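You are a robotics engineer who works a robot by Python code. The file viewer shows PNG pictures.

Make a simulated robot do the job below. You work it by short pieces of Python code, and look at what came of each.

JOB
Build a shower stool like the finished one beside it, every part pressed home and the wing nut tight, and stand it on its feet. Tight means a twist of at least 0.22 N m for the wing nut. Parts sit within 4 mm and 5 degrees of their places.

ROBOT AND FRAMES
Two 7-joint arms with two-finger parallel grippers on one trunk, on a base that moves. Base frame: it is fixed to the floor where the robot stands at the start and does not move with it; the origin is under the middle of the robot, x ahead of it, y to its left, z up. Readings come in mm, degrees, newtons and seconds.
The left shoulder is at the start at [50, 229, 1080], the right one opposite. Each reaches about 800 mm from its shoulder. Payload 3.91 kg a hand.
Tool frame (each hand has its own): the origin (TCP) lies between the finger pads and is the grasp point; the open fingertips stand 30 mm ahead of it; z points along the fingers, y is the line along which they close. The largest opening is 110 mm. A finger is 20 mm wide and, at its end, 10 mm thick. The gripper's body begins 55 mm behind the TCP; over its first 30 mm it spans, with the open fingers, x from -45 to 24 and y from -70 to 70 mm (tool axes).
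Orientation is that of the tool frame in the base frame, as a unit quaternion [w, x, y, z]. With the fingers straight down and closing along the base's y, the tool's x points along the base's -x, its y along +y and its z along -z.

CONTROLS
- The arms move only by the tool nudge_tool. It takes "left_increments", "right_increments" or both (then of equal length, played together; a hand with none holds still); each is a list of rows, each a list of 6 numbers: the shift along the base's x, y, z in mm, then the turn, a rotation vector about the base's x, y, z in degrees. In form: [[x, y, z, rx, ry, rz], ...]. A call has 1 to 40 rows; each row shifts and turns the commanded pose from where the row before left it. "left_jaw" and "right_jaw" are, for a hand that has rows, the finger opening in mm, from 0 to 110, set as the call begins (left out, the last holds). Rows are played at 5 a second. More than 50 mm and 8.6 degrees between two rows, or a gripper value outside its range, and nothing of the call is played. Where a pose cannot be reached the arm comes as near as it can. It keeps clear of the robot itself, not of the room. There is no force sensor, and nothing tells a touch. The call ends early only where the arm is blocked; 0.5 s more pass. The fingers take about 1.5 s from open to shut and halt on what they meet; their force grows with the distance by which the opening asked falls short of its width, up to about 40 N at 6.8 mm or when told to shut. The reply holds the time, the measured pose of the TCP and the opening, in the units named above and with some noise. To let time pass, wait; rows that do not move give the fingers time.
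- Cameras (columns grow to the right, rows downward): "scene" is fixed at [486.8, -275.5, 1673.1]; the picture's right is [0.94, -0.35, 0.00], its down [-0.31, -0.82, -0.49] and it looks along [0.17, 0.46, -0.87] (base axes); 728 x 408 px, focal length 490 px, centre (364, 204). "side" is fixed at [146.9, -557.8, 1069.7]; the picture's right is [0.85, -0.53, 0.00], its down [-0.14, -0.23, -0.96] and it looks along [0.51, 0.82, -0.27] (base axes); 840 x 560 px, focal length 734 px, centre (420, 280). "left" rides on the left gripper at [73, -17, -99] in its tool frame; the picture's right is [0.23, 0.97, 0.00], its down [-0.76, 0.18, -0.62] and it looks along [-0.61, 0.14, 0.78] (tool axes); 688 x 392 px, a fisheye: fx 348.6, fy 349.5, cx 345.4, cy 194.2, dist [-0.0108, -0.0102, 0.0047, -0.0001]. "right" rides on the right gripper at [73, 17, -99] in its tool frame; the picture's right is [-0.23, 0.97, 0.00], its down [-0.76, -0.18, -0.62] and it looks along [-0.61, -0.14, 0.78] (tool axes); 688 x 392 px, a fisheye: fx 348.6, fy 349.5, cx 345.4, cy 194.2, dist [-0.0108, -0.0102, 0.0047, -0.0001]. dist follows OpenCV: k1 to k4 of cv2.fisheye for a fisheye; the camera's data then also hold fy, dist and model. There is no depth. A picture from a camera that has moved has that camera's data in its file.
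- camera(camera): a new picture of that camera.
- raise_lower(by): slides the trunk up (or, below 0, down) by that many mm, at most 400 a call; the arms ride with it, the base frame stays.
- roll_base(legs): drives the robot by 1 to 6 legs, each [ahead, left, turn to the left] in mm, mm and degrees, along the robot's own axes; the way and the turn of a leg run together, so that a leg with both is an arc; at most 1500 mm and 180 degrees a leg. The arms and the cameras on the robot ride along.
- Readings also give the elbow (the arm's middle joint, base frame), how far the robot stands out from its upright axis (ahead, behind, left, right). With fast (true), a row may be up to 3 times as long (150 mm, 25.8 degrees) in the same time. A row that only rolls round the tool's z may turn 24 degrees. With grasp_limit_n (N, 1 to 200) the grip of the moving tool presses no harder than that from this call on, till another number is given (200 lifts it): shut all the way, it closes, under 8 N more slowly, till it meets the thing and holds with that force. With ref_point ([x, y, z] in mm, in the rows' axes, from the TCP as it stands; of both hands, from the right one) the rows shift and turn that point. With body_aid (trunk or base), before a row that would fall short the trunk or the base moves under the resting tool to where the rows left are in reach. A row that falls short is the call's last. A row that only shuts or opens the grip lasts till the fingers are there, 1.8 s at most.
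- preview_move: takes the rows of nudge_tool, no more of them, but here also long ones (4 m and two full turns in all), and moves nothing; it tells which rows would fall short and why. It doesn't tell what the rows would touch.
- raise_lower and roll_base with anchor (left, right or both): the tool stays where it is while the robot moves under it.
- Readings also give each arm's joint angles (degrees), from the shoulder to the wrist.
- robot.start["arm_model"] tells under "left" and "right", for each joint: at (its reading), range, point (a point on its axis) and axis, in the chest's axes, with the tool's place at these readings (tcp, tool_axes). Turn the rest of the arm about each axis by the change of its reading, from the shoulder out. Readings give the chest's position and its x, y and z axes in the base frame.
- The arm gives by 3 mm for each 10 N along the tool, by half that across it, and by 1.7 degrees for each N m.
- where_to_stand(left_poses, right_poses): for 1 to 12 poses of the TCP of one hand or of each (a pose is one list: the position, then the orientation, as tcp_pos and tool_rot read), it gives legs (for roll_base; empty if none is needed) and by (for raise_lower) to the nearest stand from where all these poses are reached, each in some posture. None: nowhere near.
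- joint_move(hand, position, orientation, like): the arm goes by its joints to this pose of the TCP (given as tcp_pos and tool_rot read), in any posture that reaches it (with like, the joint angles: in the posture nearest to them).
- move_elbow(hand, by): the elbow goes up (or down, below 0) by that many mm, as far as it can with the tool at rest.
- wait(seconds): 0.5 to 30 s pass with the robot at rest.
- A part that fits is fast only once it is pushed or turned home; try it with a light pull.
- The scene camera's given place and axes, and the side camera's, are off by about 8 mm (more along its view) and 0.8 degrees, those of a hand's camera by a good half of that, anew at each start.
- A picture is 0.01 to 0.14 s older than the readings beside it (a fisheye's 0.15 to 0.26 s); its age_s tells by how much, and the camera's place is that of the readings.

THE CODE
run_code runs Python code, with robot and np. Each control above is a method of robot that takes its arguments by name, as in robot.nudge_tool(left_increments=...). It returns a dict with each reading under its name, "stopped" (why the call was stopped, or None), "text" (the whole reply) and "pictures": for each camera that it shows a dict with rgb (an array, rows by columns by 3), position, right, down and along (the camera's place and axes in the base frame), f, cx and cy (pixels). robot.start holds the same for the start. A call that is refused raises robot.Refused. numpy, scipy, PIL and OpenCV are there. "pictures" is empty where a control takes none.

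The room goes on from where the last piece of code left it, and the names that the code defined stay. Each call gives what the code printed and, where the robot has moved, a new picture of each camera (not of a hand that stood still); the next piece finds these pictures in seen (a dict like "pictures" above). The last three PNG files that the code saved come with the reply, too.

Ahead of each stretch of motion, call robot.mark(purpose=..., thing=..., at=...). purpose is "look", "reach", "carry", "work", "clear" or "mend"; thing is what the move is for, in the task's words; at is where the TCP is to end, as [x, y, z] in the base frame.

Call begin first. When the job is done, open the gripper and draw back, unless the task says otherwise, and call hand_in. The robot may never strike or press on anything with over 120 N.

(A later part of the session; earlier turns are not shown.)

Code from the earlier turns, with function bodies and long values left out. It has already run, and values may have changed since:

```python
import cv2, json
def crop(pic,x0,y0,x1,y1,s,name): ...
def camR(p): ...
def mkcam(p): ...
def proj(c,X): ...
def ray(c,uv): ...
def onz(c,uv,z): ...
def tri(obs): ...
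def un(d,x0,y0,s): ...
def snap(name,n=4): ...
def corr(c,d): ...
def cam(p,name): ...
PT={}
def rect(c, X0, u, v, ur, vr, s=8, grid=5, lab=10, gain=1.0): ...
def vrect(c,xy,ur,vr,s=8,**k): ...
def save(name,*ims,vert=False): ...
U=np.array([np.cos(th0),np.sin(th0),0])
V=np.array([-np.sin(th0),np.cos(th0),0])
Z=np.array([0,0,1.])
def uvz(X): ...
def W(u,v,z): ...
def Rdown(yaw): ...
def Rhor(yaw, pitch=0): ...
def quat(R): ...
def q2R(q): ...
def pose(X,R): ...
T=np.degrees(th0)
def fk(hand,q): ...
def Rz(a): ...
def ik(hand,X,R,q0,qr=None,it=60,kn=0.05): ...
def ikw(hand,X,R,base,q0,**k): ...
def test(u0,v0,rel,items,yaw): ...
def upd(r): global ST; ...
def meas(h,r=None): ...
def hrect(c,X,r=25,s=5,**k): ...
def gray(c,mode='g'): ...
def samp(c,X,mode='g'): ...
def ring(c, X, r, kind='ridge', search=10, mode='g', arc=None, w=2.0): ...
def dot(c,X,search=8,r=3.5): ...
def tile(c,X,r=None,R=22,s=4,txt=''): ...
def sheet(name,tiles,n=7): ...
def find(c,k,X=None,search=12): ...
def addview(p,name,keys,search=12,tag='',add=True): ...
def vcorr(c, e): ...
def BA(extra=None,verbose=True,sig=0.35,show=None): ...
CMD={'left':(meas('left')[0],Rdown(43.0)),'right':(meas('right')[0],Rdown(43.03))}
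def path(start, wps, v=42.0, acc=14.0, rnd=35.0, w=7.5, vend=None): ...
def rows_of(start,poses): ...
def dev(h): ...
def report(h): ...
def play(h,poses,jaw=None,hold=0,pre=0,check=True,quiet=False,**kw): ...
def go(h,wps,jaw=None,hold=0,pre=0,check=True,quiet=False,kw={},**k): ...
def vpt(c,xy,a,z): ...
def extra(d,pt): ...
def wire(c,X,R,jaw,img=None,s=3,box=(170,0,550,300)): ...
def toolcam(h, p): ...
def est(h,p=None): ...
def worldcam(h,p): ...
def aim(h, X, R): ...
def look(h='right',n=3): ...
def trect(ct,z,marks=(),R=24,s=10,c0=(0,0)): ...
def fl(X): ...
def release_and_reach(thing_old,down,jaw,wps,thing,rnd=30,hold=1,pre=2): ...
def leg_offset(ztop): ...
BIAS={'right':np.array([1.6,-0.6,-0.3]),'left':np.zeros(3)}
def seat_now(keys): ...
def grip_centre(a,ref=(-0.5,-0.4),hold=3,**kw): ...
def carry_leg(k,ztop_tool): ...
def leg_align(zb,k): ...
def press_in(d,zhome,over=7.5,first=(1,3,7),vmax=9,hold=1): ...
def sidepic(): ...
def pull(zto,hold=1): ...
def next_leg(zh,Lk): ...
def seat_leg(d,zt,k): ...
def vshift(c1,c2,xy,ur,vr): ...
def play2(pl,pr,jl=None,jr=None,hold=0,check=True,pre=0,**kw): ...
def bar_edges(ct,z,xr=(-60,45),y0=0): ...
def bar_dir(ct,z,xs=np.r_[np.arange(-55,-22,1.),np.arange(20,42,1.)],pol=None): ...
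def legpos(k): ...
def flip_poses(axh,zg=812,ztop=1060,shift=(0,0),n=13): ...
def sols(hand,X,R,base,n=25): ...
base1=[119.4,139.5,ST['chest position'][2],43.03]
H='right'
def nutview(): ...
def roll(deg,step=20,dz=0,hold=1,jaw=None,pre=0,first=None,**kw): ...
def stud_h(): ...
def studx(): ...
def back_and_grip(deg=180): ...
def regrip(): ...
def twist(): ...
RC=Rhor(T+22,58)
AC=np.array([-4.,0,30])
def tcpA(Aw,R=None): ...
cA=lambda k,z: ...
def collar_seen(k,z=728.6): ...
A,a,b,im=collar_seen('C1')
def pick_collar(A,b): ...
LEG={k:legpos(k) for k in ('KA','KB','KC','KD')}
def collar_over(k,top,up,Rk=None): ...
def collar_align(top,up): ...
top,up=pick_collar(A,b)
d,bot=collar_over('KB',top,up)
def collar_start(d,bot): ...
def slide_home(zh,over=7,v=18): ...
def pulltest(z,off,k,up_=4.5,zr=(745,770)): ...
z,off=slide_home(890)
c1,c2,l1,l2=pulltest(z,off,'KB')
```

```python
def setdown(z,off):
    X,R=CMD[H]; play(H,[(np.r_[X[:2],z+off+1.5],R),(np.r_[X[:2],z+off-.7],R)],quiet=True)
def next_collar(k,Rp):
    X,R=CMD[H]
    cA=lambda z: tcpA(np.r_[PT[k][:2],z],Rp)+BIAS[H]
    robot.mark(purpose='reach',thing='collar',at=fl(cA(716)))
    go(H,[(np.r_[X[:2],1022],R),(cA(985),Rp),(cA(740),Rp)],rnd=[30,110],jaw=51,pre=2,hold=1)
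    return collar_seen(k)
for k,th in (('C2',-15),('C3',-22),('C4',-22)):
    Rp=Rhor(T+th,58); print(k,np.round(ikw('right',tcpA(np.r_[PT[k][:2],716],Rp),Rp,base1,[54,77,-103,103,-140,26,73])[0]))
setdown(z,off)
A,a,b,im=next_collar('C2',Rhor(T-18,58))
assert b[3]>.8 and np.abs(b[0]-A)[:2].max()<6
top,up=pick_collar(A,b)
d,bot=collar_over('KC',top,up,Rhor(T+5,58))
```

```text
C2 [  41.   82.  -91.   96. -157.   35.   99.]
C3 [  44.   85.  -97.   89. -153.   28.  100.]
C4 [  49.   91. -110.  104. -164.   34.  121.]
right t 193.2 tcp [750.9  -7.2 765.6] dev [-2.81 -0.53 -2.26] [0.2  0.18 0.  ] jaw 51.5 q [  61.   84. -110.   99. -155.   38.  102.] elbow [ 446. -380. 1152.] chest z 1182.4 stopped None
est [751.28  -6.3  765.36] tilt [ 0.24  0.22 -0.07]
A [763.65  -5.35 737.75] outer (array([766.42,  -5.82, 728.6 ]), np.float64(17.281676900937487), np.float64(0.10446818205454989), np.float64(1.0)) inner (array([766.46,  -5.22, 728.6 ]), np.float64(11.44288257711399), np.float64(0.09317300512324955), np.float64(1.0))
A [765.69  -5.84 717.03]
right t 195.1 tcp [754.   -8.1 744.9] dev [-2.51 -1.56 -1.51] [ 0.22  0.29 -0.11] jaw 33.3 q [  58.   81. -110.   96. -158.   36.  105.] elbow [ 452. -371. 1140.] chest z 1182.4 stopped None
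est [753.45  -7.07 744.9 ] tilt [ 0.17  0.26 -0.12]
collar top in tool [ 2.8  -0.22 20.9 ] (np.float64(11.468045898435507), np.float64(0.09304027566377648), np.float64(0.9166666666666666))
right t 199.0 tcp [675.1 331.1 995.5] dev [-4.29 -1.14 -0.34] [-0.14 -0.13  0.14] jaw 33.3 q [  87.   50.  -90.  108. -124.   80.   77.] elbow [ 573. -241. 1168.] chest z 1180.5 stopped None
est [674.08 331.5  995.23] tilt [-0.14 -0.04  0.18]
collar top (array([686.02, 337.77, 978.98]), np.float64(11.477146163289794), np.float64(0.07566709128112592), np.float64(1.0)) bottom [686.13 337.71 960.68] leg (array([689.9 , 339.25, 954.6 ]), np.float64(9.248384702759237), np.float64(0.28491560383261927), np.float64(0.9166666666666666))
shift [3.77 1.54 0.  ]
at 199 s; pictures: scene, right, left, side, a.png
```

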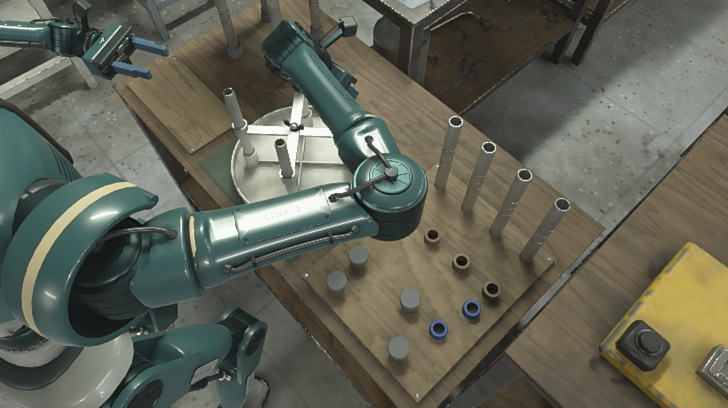

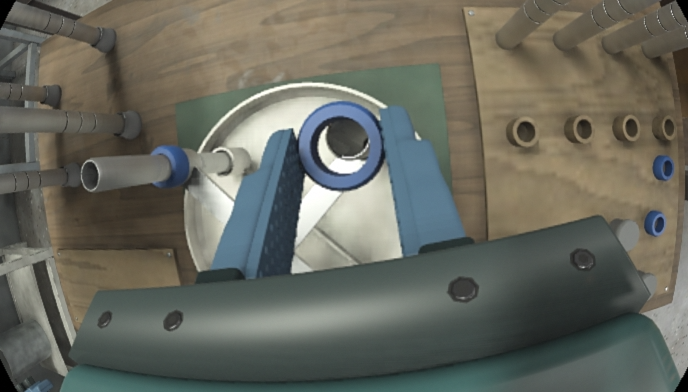

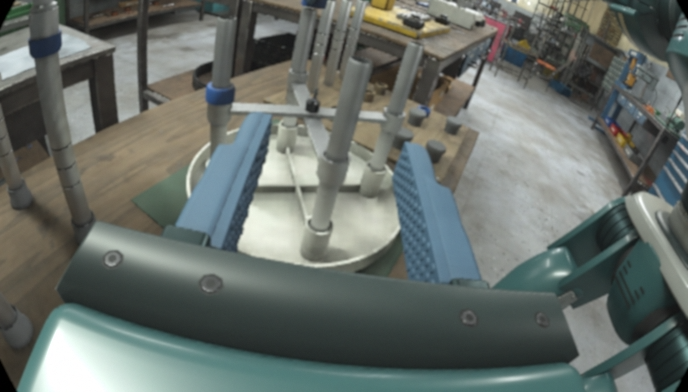

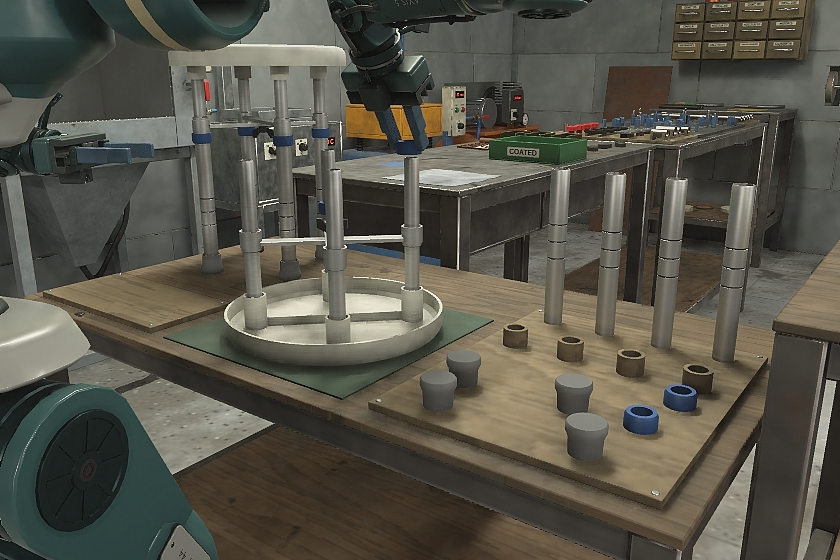

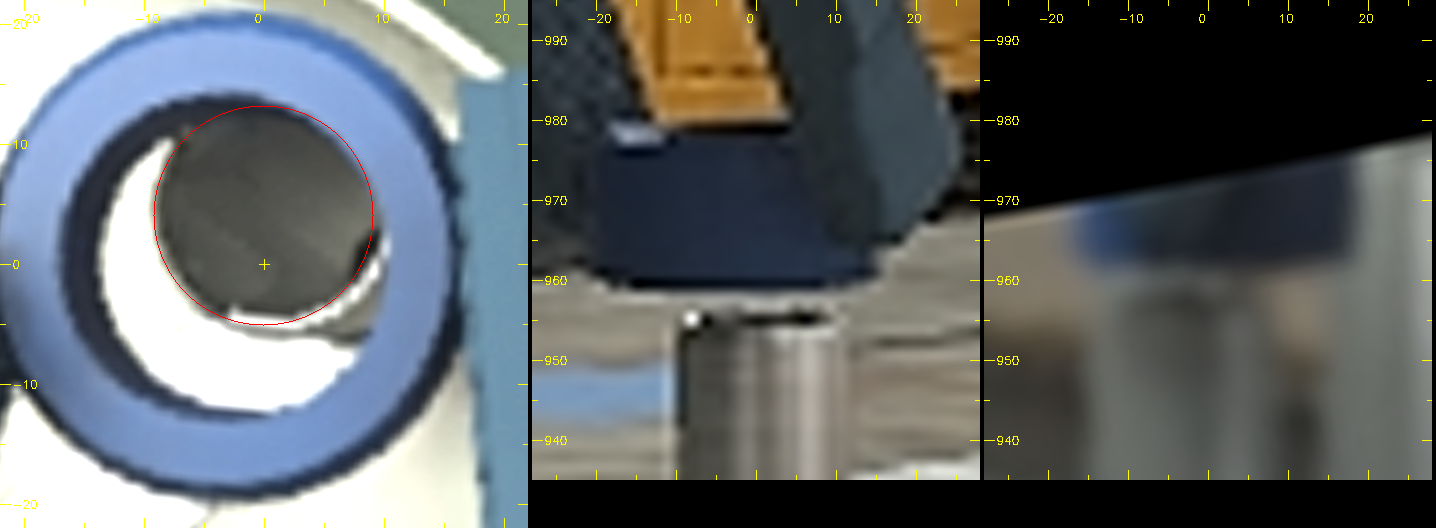

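```python
def collar_finish(d,bot,k):
    zoff=est(H)[0][2]-bot[2]
    assert collar_start(d,bot)
    robot.mark(purpose='work',thing='collar',at=fl(np.r_[CMD[H][0][:2],855.3+zoff]))
    z,off=slide_home(855.3+zoff)
    c1,c2,l1,l2=pulltest(z,off,k)
    save('a.png',*[vrect(c_,LEG[k],(-30,30),(745,900),5) for c_ in (c1,c2,l1,l2)])
    return z,off
z,off=collar_finish(np.array([4.3,1.3,0]),bot,'KC')
```

```text
right t 200.5 tcp [679.6 333.9 981.7] dev [-4.09  0.36 -0.06] [-0.27 -0.05  0.11] jaw 33.3 q [  85.   50.  -91.  106. -125.   78.   77.] elbow [ 572. -239. 1163.] chest z 1180.5 stopped None
went down 13.85751346504253 of 14.081801690785142
right t 203.2 tcp [679.5 332.1 889.8] dev [-4.19 -1.44  6.56] [ 0.06 -0.35  0.07] jaw 33.3 q [  76.   48.  -96.  102. -136.   69.   82.] elbow [ 572. -236. 1121.] chest z 1180.8 stopped None
home expected 889.8497319700521 at 889.5093058648474 give 6.659573894795358
right t 204.1 tcp [679.7 332.1 889.9] dev [-3.99 -1.44 -4.5 ] [-0.05  0.11  0.07] jaw 33.3 q [  76.   48.  -95.  102. -135.   70.   82.] elbow [ 575. -236. 1124.] chest z 1180.1 stopped None
hand rose 0.4 sockets {'KA': array([0.03, 0.01], dtype=float32), 'KC': array([0.01, 0.  ], dtype=float32), 'KD': array([0.01, 0.02], dtype=float32)} leg top [-0.04  0.03]
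at 204 s; pictures: scene, right, left, side, a.png
```

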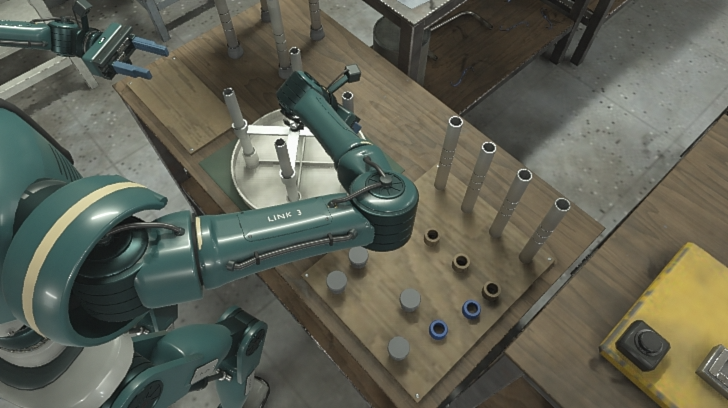

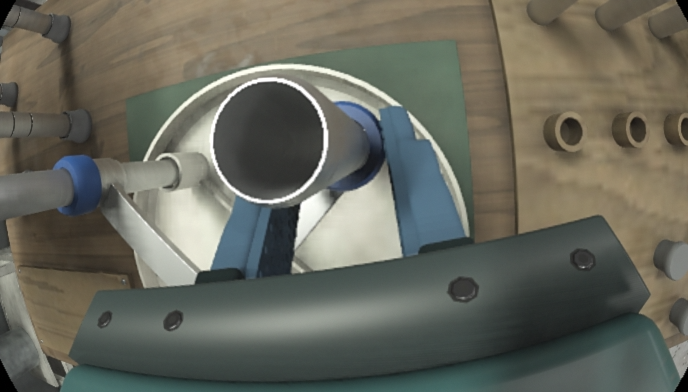

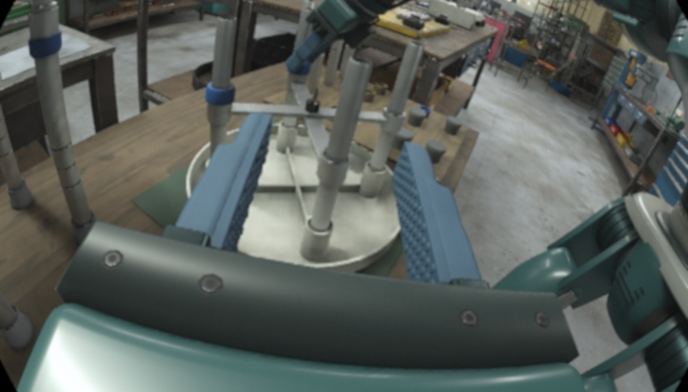

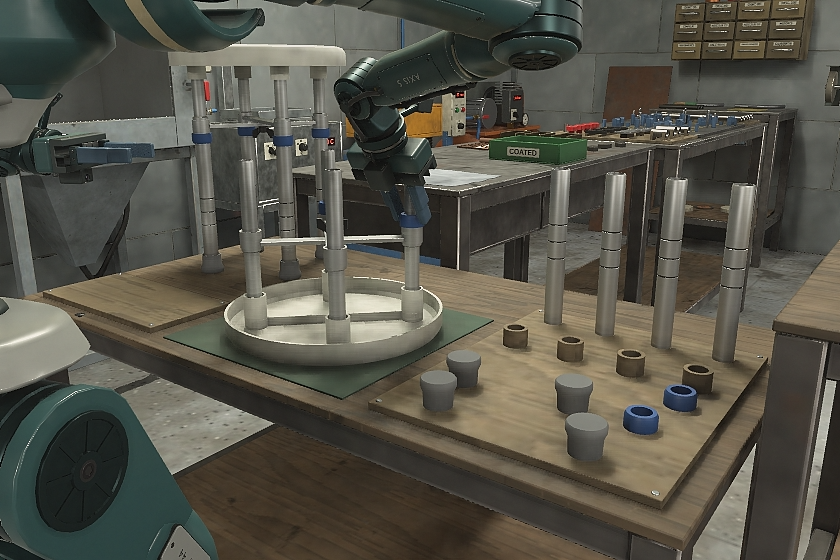

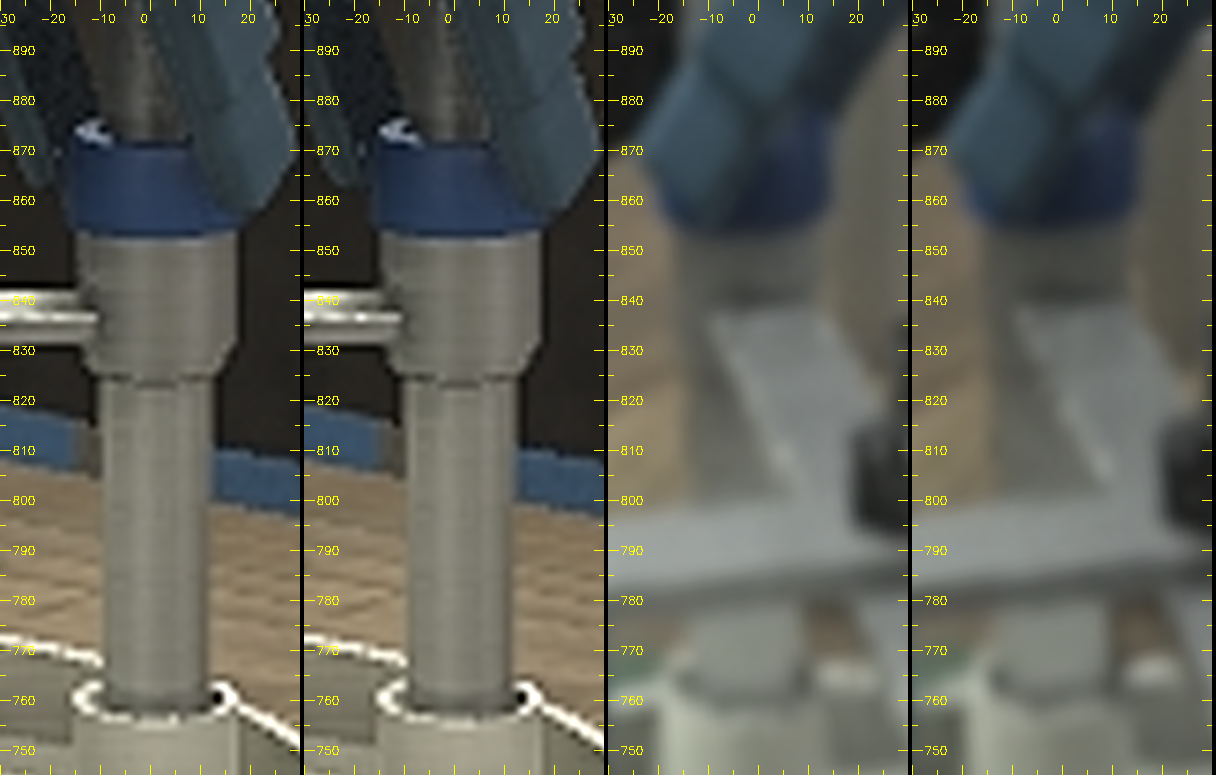

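```python
X,R=CMD[H]; play(H,[(X+[0,0,2.3],R)],hold=1); c3=sidepic()
print('collar',vshift(c2 if False else sidepic(),c3,LEG['KC'],(-22,22),(845,870)))
save('a.png',vrect(c3,LEG['KC'],(-30,30),(745,900),5))
print(est(H)[0][2]-z)
```

```text
right t 204.8 tcp [680.4 333.5 891.9] dev [-3.29 -0.04 -4.8 ] [-0.11  0.1   0.29] jaw 33.3 q [  76.   48.  -95.  102. -135.   70.   82.] elbow [ 574. -230. 1124.] chest z 1180.2 stopped None
collar [-0.01  0.  ]
2.4329221642957464
at 205 s; pictures: scene, side, a.png
```

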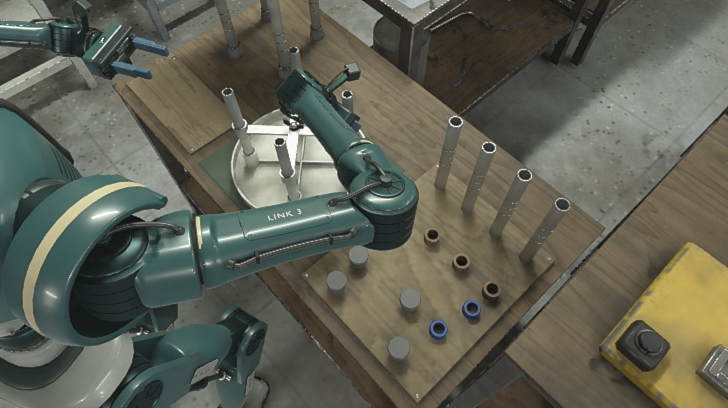

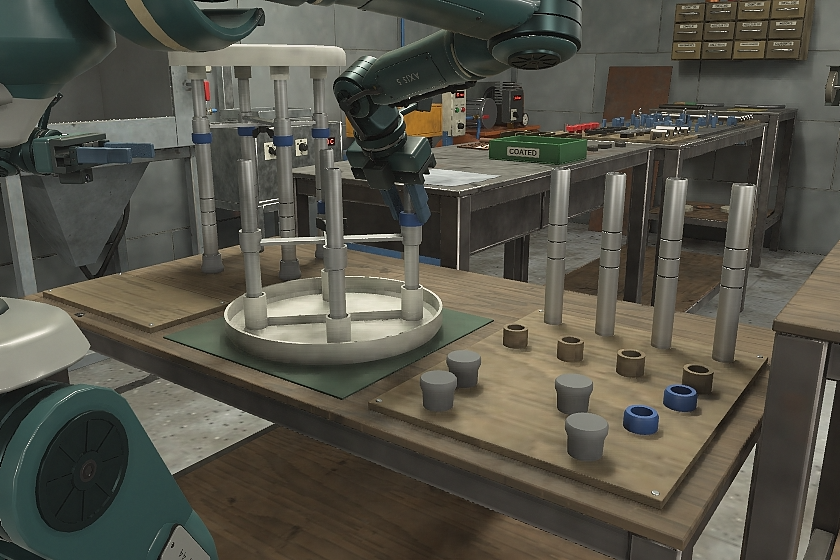

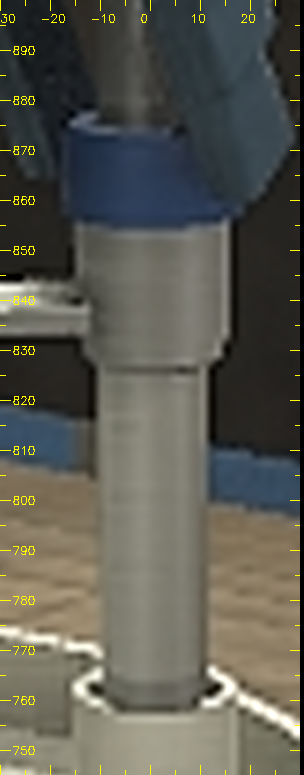

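```python
BIAS[H]=np.array([3.6,0.8,1.0])
def pulltest(z,off,k,up_=6,zr=(745,770)):
    c1=sidepic(); l1=worldcam('left',snap('left',3))[0]
    pull(z+off+up_); z2=est(H)[0][2]; c2=sidepic(); l2=dict(l1); l2['rgb']=snap('left',3)['rgb']; l2.pop('_g',None)
    print('hand rose %.1f'%(z2-z),'sockets',{q:vshift(c1,c2,LEG[q],(-22,22),zr) for q in ('KA','KC','KD')})
    return c1,c2,l1,l2
PT['C3'][:2]+=[0.8,0.5]; PT['C4'][:2]+=[0.8,0.5]
setdown(z,off)
A,a,b,im=next_collar('C3',Rhor(T-25,58))
assert b[3]>.8 and np.abs(b[0]-A)[:2].max()<6
top,up=pick_collar(A,b)
d,bot=collar_over('KA',top,up,Rhor(T+22,58))
```

```text
right t 210.8 tcp [782.2 -74.3 766.5] dev [-2.13 -1.15 -2.06] [ 0.09  0.17 -0.07] jaw 51.4 q [  68.   87. -119.   92. -148.   31.   98.] elbow [ 430. -391. 1160.] chest z 1180.2 stopped None
est [781.96 -74.2  766.53] tilt [0.13 0.13 0.  ]
A [794.39 -74.82 738.94] outer (array([795.56, -73.62, 728.6 ]), np.float64(17.228883344094516), np.float64(0.11237799437798657), np.float64(1.0)) inner (array([795.75, -73.15, 728.6 ]), np.float64(11.403975941970005), np.float64(0.096833243490142), np.float64(1.0))
A [795.32 -72.01 716.18]
right t 212.8 tcp [783.4 -71.2 743.5] dev [-2.3   0.28 -2.42] [ 0.09  0.17 -0.07] jaw 34.5 q [  65.   83. -119.   88. -152.   29.  105.] elbow [ 444. -380. 1152.] chest z 1180.2 stopped None
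est [783.   -71.27 743.78] tilt [ 0.11  0.2  -0.03]
collar top in tool [ 2.46 -0.18 19.39] (np.float64(11.42706682485654), np.float64(0.09442306043691318), np.float64(0.9305555555555556))
right t 217.9 tcp [467.9 423.6 993.5] dev [-3.06  0.43 -1.94] [-0.03 -0.04 -0.26] jaw 34.5 q [  84.   23.  -90.  116. -128.   92.   91.] elbow [ 602. -100. 1153.] chest z 1181.4 stopped None
est [467.51 423.67 993.45] tilt [-0.03 -0.01 -0.23]
collar top (array([476.37, 432.33, 978.3 ]), np.float64(11.41388819550996), np.float64(0.08166772805676548), np.float64(0.9305555555555556)) bottom [476.44 432.34 960.  ] leg (array([478.55, 432.75, 954.6 ]), np.float64(9.412999839923605), np.float64(0.3040640314384895), np.float64(1.0))
shift [2.11 0.41 0.  ]
at 218 s; pictures: scene, right, side, a.png
```

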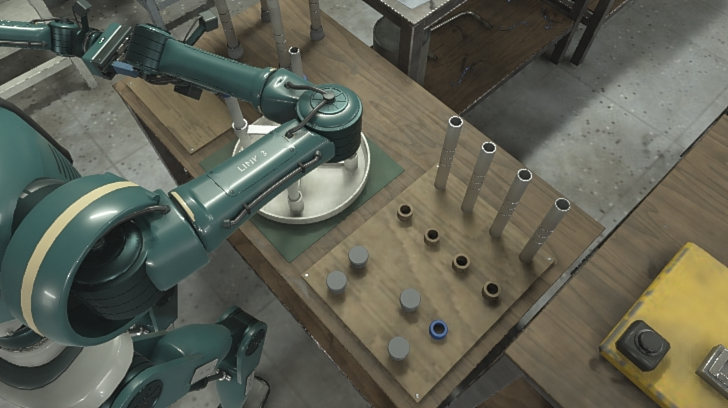

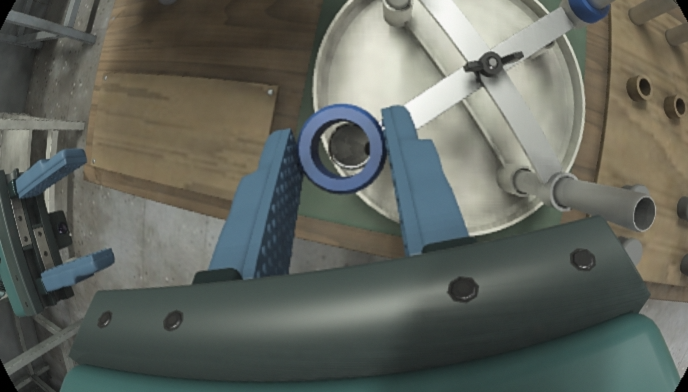

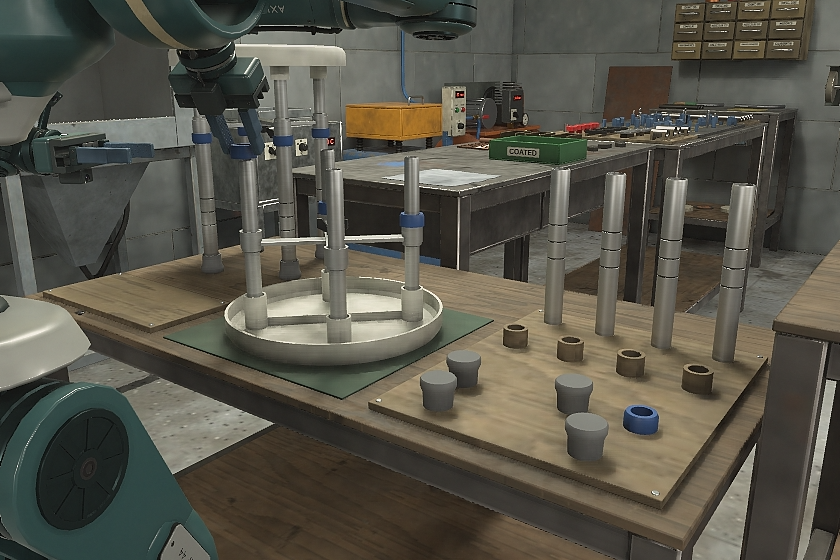

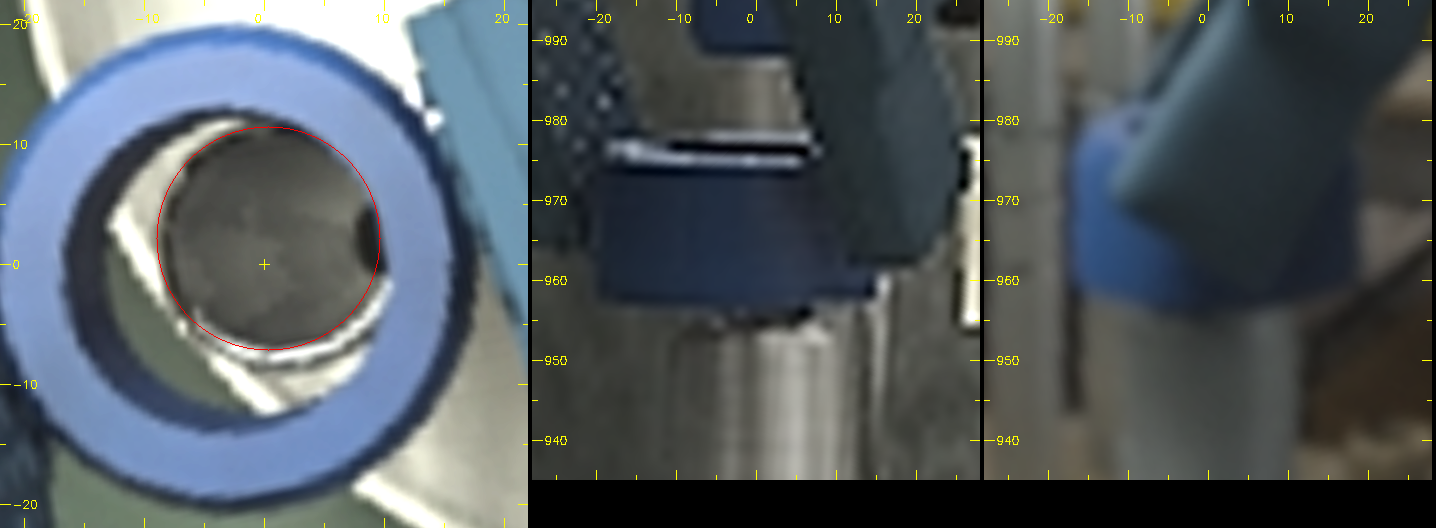

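```python
bot[2]=958.8
z,off=collar_finish(np.array([2.2,0.1,0]),bot,'KA')
```

```text
right t 219.5 tcp [470.6 421.8 983. ] dev [-2.56 -1.47 -0.24] [-0.03 -0.04 -0.26] jaw 34.5 q [  83.   24.  -91.  116. -129.   91.   91.] elbow [ 601. -101. 1151.] chest z 1181.4 stopped None
went down 10.601767585807124 of 12.199999999999932
right t 222.1 tcp [469.1 421.2 889.4] dev [-4.06 -2.07  6.06] [ 0.39 -0.5  -0.22] jaw 34.5 q [  75.   22.  -99.  111. -141.   83.   95.] elbow [ 594. -101. 1101.] chest z 1177.2 stopped None
home expected 889.947761249844 at 889.6944564903955 give 6.746695240551503
right t 223.1 tcp [470.9 423.5 891.4] dev [-2.26  0.23 -4.69] [-0.05  0.11 -0.39] jaw 34.5 q [  75.   23.  -98.  111. -140.   83.   94.] elbow [ 595. -103. 1101.] chest z 1177.7 stopped None
hand rose 1.7 sockets {'KA': array([0.14, 1.13], dtype=float32), 'KC': array([0.16, 0.21], dtype=float32), 'KD': array([-0.19,  0.46], dtype=float32)}
at 223 s; pictures: scene, right, side, a.png
```

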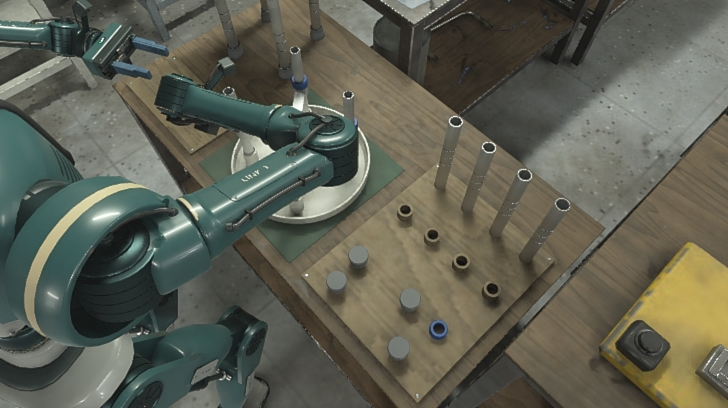

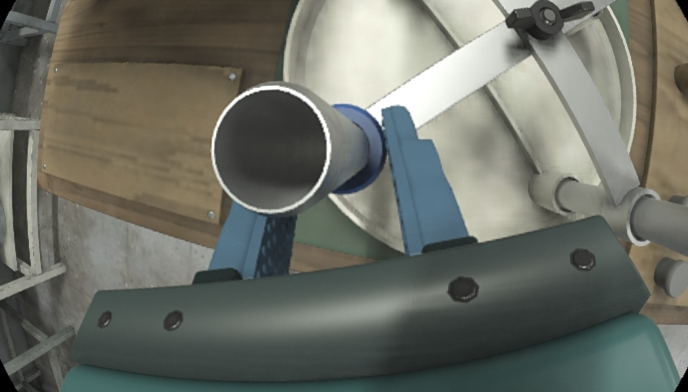

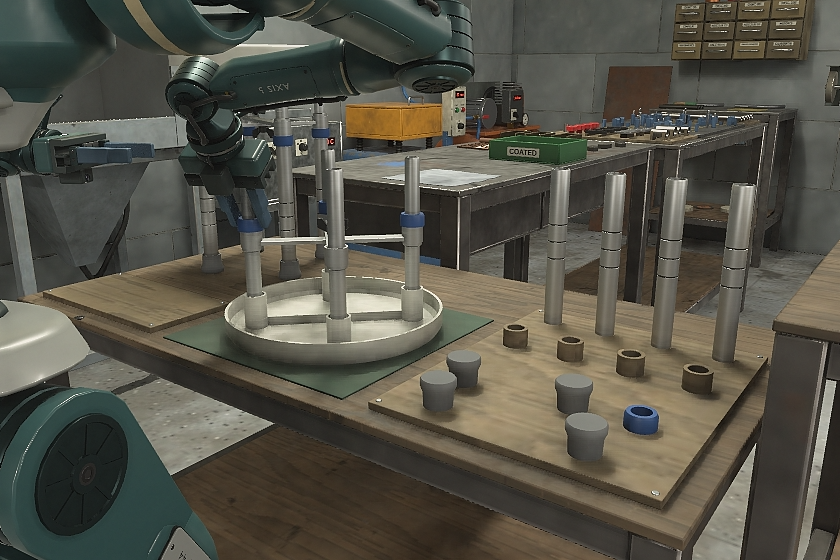

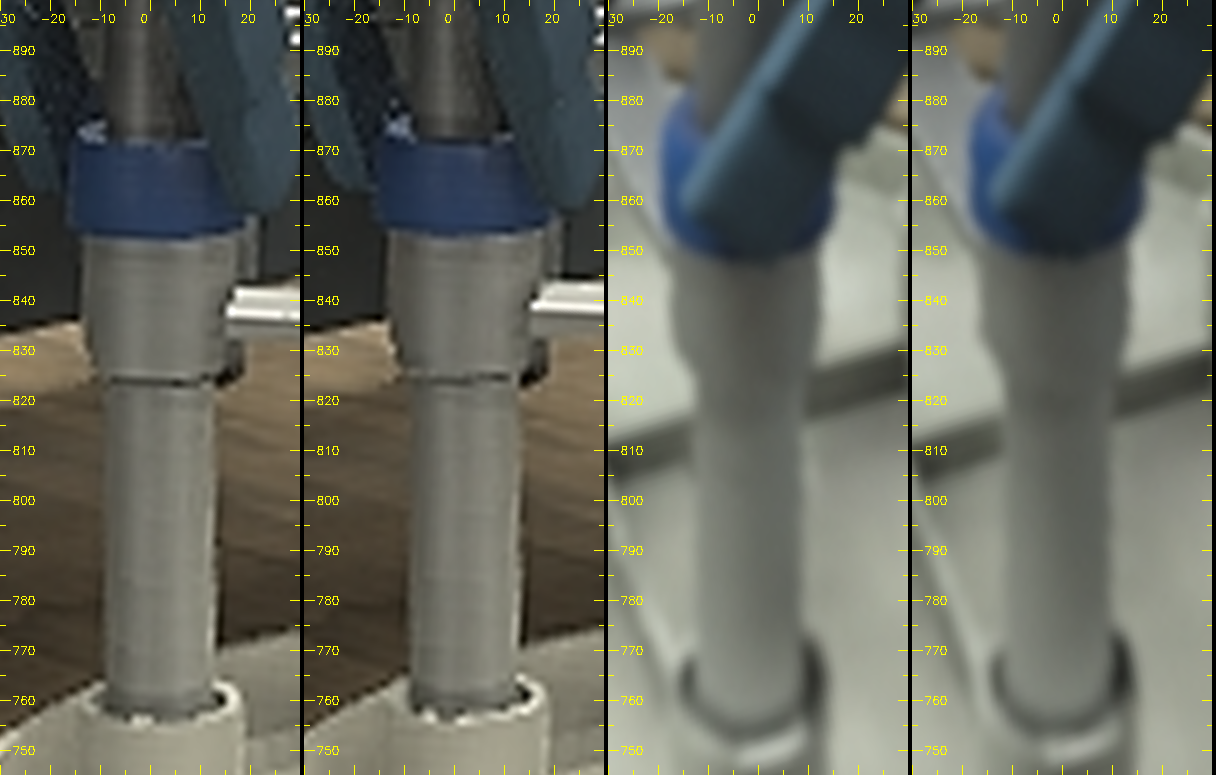

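```python
base1=[119.4,139.5,1180,43.03]
for th in (-30,-42,-55):
    Rp=Rhor(T+th,58); print('C4',th,np.round(ikw('right',tcpA(np.r_[PT['C4'][:2],716],Rp),Rp,base1,[65,83,-119,88,-152,29,105])[0]))
for th in (0,22,45):
    Rp=Rhor(T+th,58); print('KD',th,*[np.round(ikw('right',tcpA(np.r_[LEG['KD'][:2],zz],Rp),Rp,base1,[80,50,-96,110,-136,69,82])[0]) for zz in (990,860)])
setdown(z,off)
A,a,b,im=next_collar('C4',Rhor(T-45,58))
assert b[3]>.8 and np.abs(b[0]-A)[:2].max()<6
top,up=pick_collar(A,b)
LEG['KD']=LEG['KD']+[1.5,0.8,0]
d,bot=collar_over('KD',top,up,Rhor(T+5,58))
```

```text
C4 -30 [  59.   90. -119.  104. -164.   40.  124.]
C4 -42 [  60.   87. -118.  104. -159.   47.  128.]
C4 -55 [  62.   84. -118.  102. -150.   54.  134.]
KD 0 [  92.   47.  -92.  137. -120.  100.  109.] [  71.   46. -100.  131. -146.   93.  111.]
KD 22 [  90.   58.  -91.  141. -122.   86.   84.] [  73.   55. -103.  134. -149.   76.   90.]
KD 45 [  92.   68.  -93.  140. -115.   68.   54.] [  76.   64. -105.  133. -144.   56.   62.]
Traceback (most recent call last):
  File "code77", line 8, in <module>
    A,a,b,im=next_collar('C4',Rhor(T-45,58))
             ~~~~~~~~~~~^^^^^^^^^^^^^^^^^^^^
  File "code72", line 8, in next_collar
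    go(H,[(np.r_[X[:2],1022],R),(cA(985),Rp),(cA(740),Rp)],rnd=[30,110],jaw=51,pre=2,hold=1)
    ~~^^^^^^^^^^^^^^^^^^^^^^^^^^^^^^^^^^^^^^^^^^^^^^^^^^^^^^^^^^^^^^^^^^^^^^^^^^^^^^^^^^^^^^
  File "code15", line 45, in go
    return play(h,path(CMD[h],wps,**k),jaw,hold,pre,check,quiet,**kw)
  File "code15", line 38, in play
    if 'every row is in reach' not in pv['text']: raise RuntimeError(pv['text'])
                                                  ^^^^^^^^^^^^^^^^^^^^^^^^^^^^^^
RuntimeError: right hand would fall short: row 14 (row 14: joint 4 at its end (1 is at the shoulder); short by 11.0 mm and 1.0 degrees; another posture of the arm reaches the last pose; with body_aid the robot looks for a place from which the rows are in reach)
at 224 s; pictures: scene, side
```

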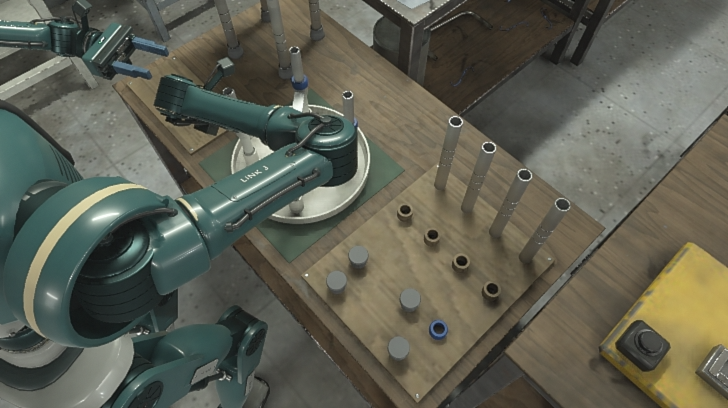

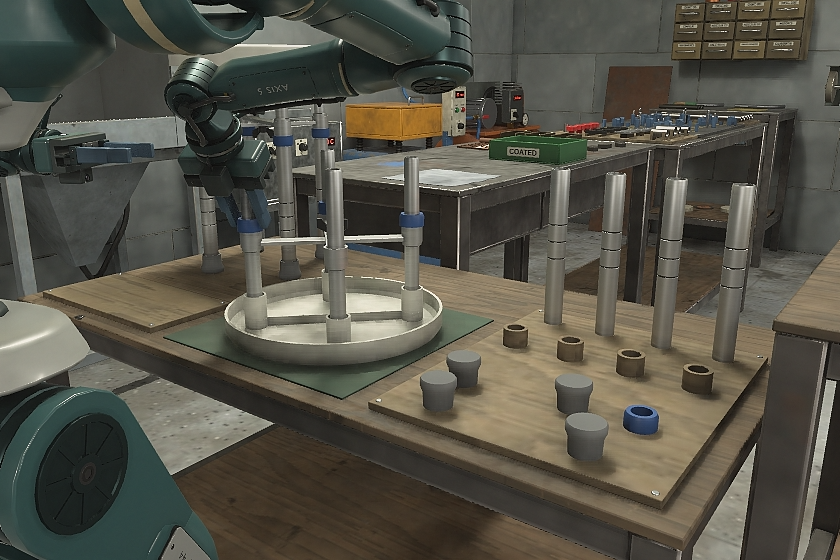

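```python
Rp=Rhor(T-48,58); X,R=CMD[H]
cA=lambda z: tcpA(np.r_[PT['C4'][:2],z],Rp)+BIAS[H]
robot.mark(purpose='reach',thing='collar',at=fl(cA(716)))
go(H,[(np.r_[X[:2],1020],R),(W(665,-60,1015),Rhor(T-15,58)),(cA(880),Rp),(cA(740),Rp)],rnd=[30,110,60],jaw=50,pre=2,hold=1)
A,a,b,im=collar_seen('C4')
assert b[3]>.8 and np.abs(b[0]-A)[:2].max()<6
top,up=pick_collar(A,b)
LEG['KD']=LEG['KD']+[1.5,0.8,0]
Rk=Rhor(T+20,58); X,R=CMD[H]; bot=top-18.3*up
at=lambda z: np.r_[LEG['KD'][:2],z]-Rk@bot+BIAS[H]
robot.mark(purpose='carry',thing='collar',at=fl(at(855)))
go(H,[(np.r_[X[:2],860],R),(W(660,-130,1015),Rhor(T-5,58)),(at(985),Rk),(at(962),Rk)],rnd=[70,70,18],hold=2)
d,bot=collar_align(top,up)
```

```text
right t 229.7 tcp [702.1 -82.1 767.5] dev [-5.01 -0.59 -1.06] [0.11 0.16 0.29] jaw 49.9 q [  63.   89. -117.  107. -153.   52.  127.] elbow [ 417. -391. 1163.] chest z 1183.4 stopped None
est [703.   -81.32 767.37] tilt [0.11 0.11 0.24]
A [714.2  -86.72 739.78] outer (array([715.25, -88.15, 728.6 ]), np.float64(17.20576953661226), np.float64(0.10324365665621826), np.float64(1.0)) inner (array([715.65, -87.49, 728.6 ]), np.float64(11.417557553959336), np.float64(0.09409413219546714), np.float64(0.9166666666666666))
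A [715.89 -87.77 716.73]
right t 231.7 tcp [706.7 -82.4 743.7] dev [-1.86 -0.12 -1.38] [ 0.15  0.12 -0.3 ] jaw 34.5 q [  61.   85. -118.  102. -155.   50.  131.] elbow [ 434. -388. 1153.] chest z 1183.4 stopped None
est [706.44 -82.23 743.52] tilt [ 0.1   0.2  -0.28]
collar top in tool [ 2.33 -0.16 19.  ] (np.float64(11.373432676785566), np.float64(0.09968243680769362), np.float64(0.875))
right t 235.6 tcp [529.4 272.2 995.7] dev [-3.29  0.59 -0.47] [ 0.01  0.18 -0.03] jaw 34.5 q [  82.   57.  -88.  140. -128.   88.   86.] elbow [ 552. -273. 1158.] chest z 1181.3 stopped None
est [529.14 272.1  994.97] tilt [-0.02  0.1  -0.13]
collar top (array([538.04, 280.26, 980.07]), np.float64(11.416739042443812), np.float64(0.09780569665193184), np.float64(0.9444444444444444)) bottom [538.06 280.31 961.77] leg (array([540.18, 281.17, 954.6 ]), np.float64(9.527732696727833), np.float64(0.19963214350979985), np.float64(0.9583333333333334))
shift [2.11 0.86 0.  ]
at 236 s; pictures: scene, right, side, a.png
```

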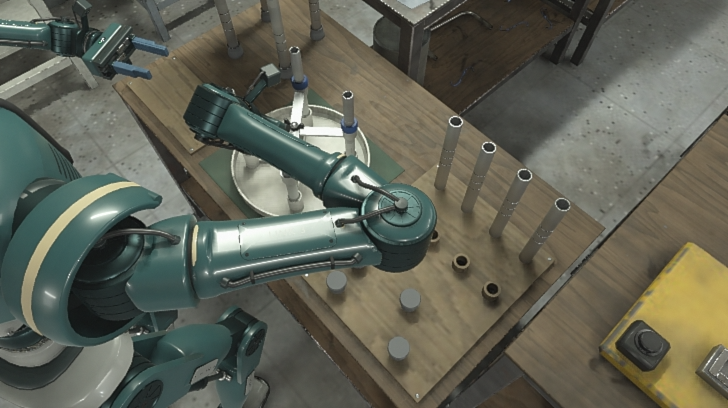

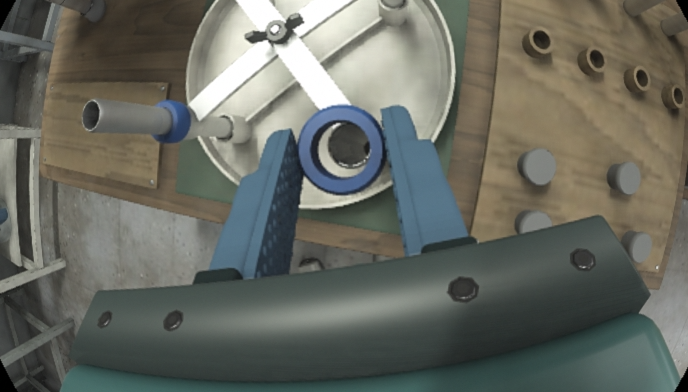

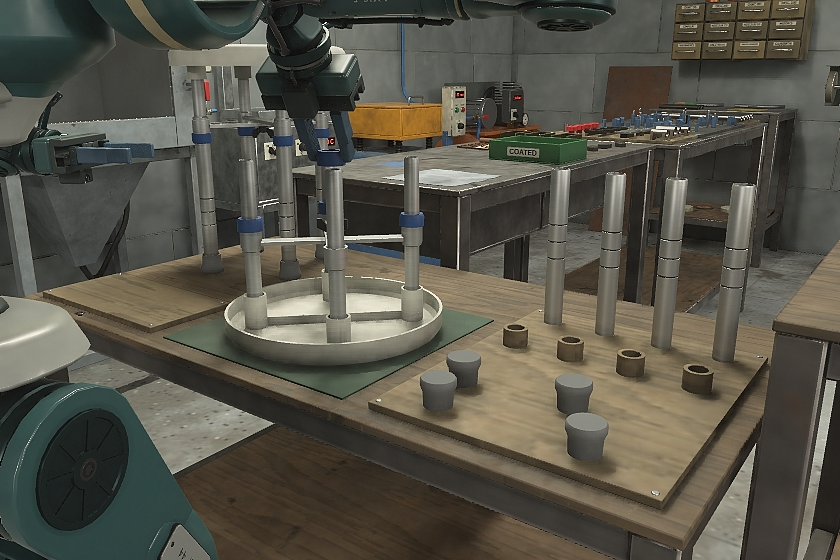

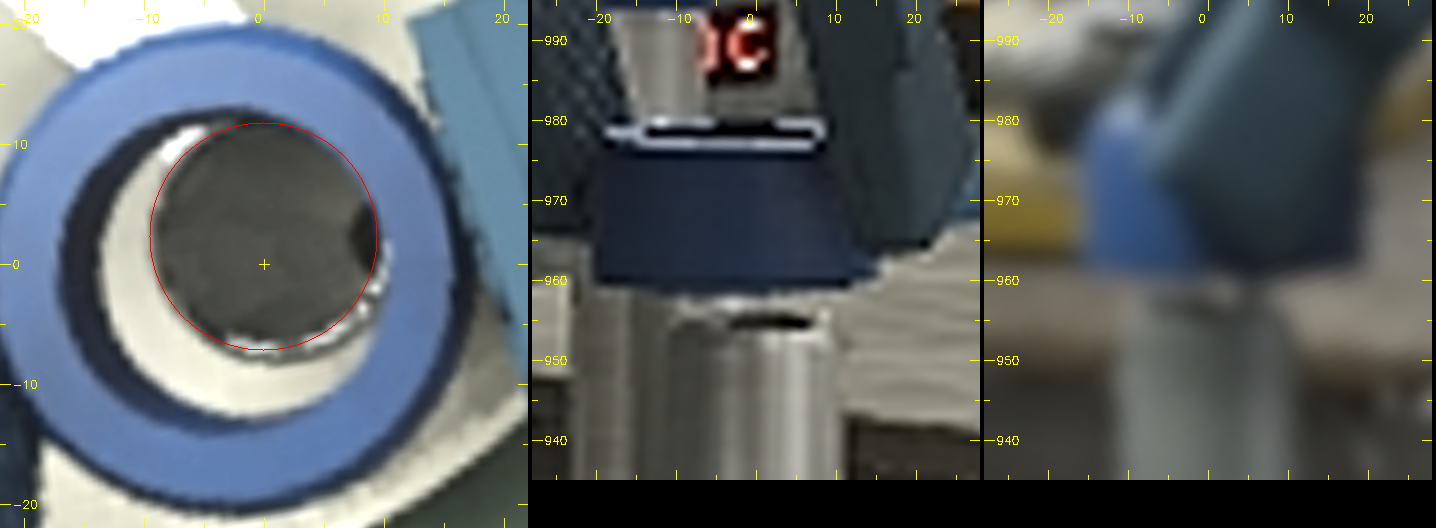

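```python
bot[2]=960.5
z,off=collar_finish(np.array([2.4,0.7,0]),bot,'KD')
```

```text
right t 237.2 tcp [531.9 272.3 981.6] dev [-3.19 -0.01 -0.67] [-0.02 -0.07 -0.08] jaw 34.5 q [  80.   57.  -89.  140. -131.   86.   85.] elbow [ 554. -274. 1148.] chest z 1181.3 stopped None
went down 13.76430345378526 of 13.899999999999977
right t 239.9 tcp [531.1 271.4 888.8] dev [-3.99 -0.91  4.96] [ 0.25 -0.35 -0.15] jaw 34.2 q [  69.   55.  -98.  134. -150.   78.   89.] elbow [ 544. -271. 1109.] chest z 1180.1 stopped None
home expected 889.7658158656828 at 888.813124328027 give 6.047308462344176
right t 241.0 tcp [532.2 271.4 891.1] dev [-2.89 -0.91 -4.79] [-0.3   0.18  0.13] jaw 34.2 q [  71.   55.  -99.  134. -147.   78.   89.] elbow [ 550. -272. 1114.] chest z 1177.5 stopped None
hand rose 2.4 sockets {'KA': array([0.55, 1.09], dtype=float32), 'KC': array([0.38, 0.59], dtype=float32), 'KD': array([0.84, 1.55], dtype=float32)}
at 241 s; pictures: scene, right, left, side, a.png
```

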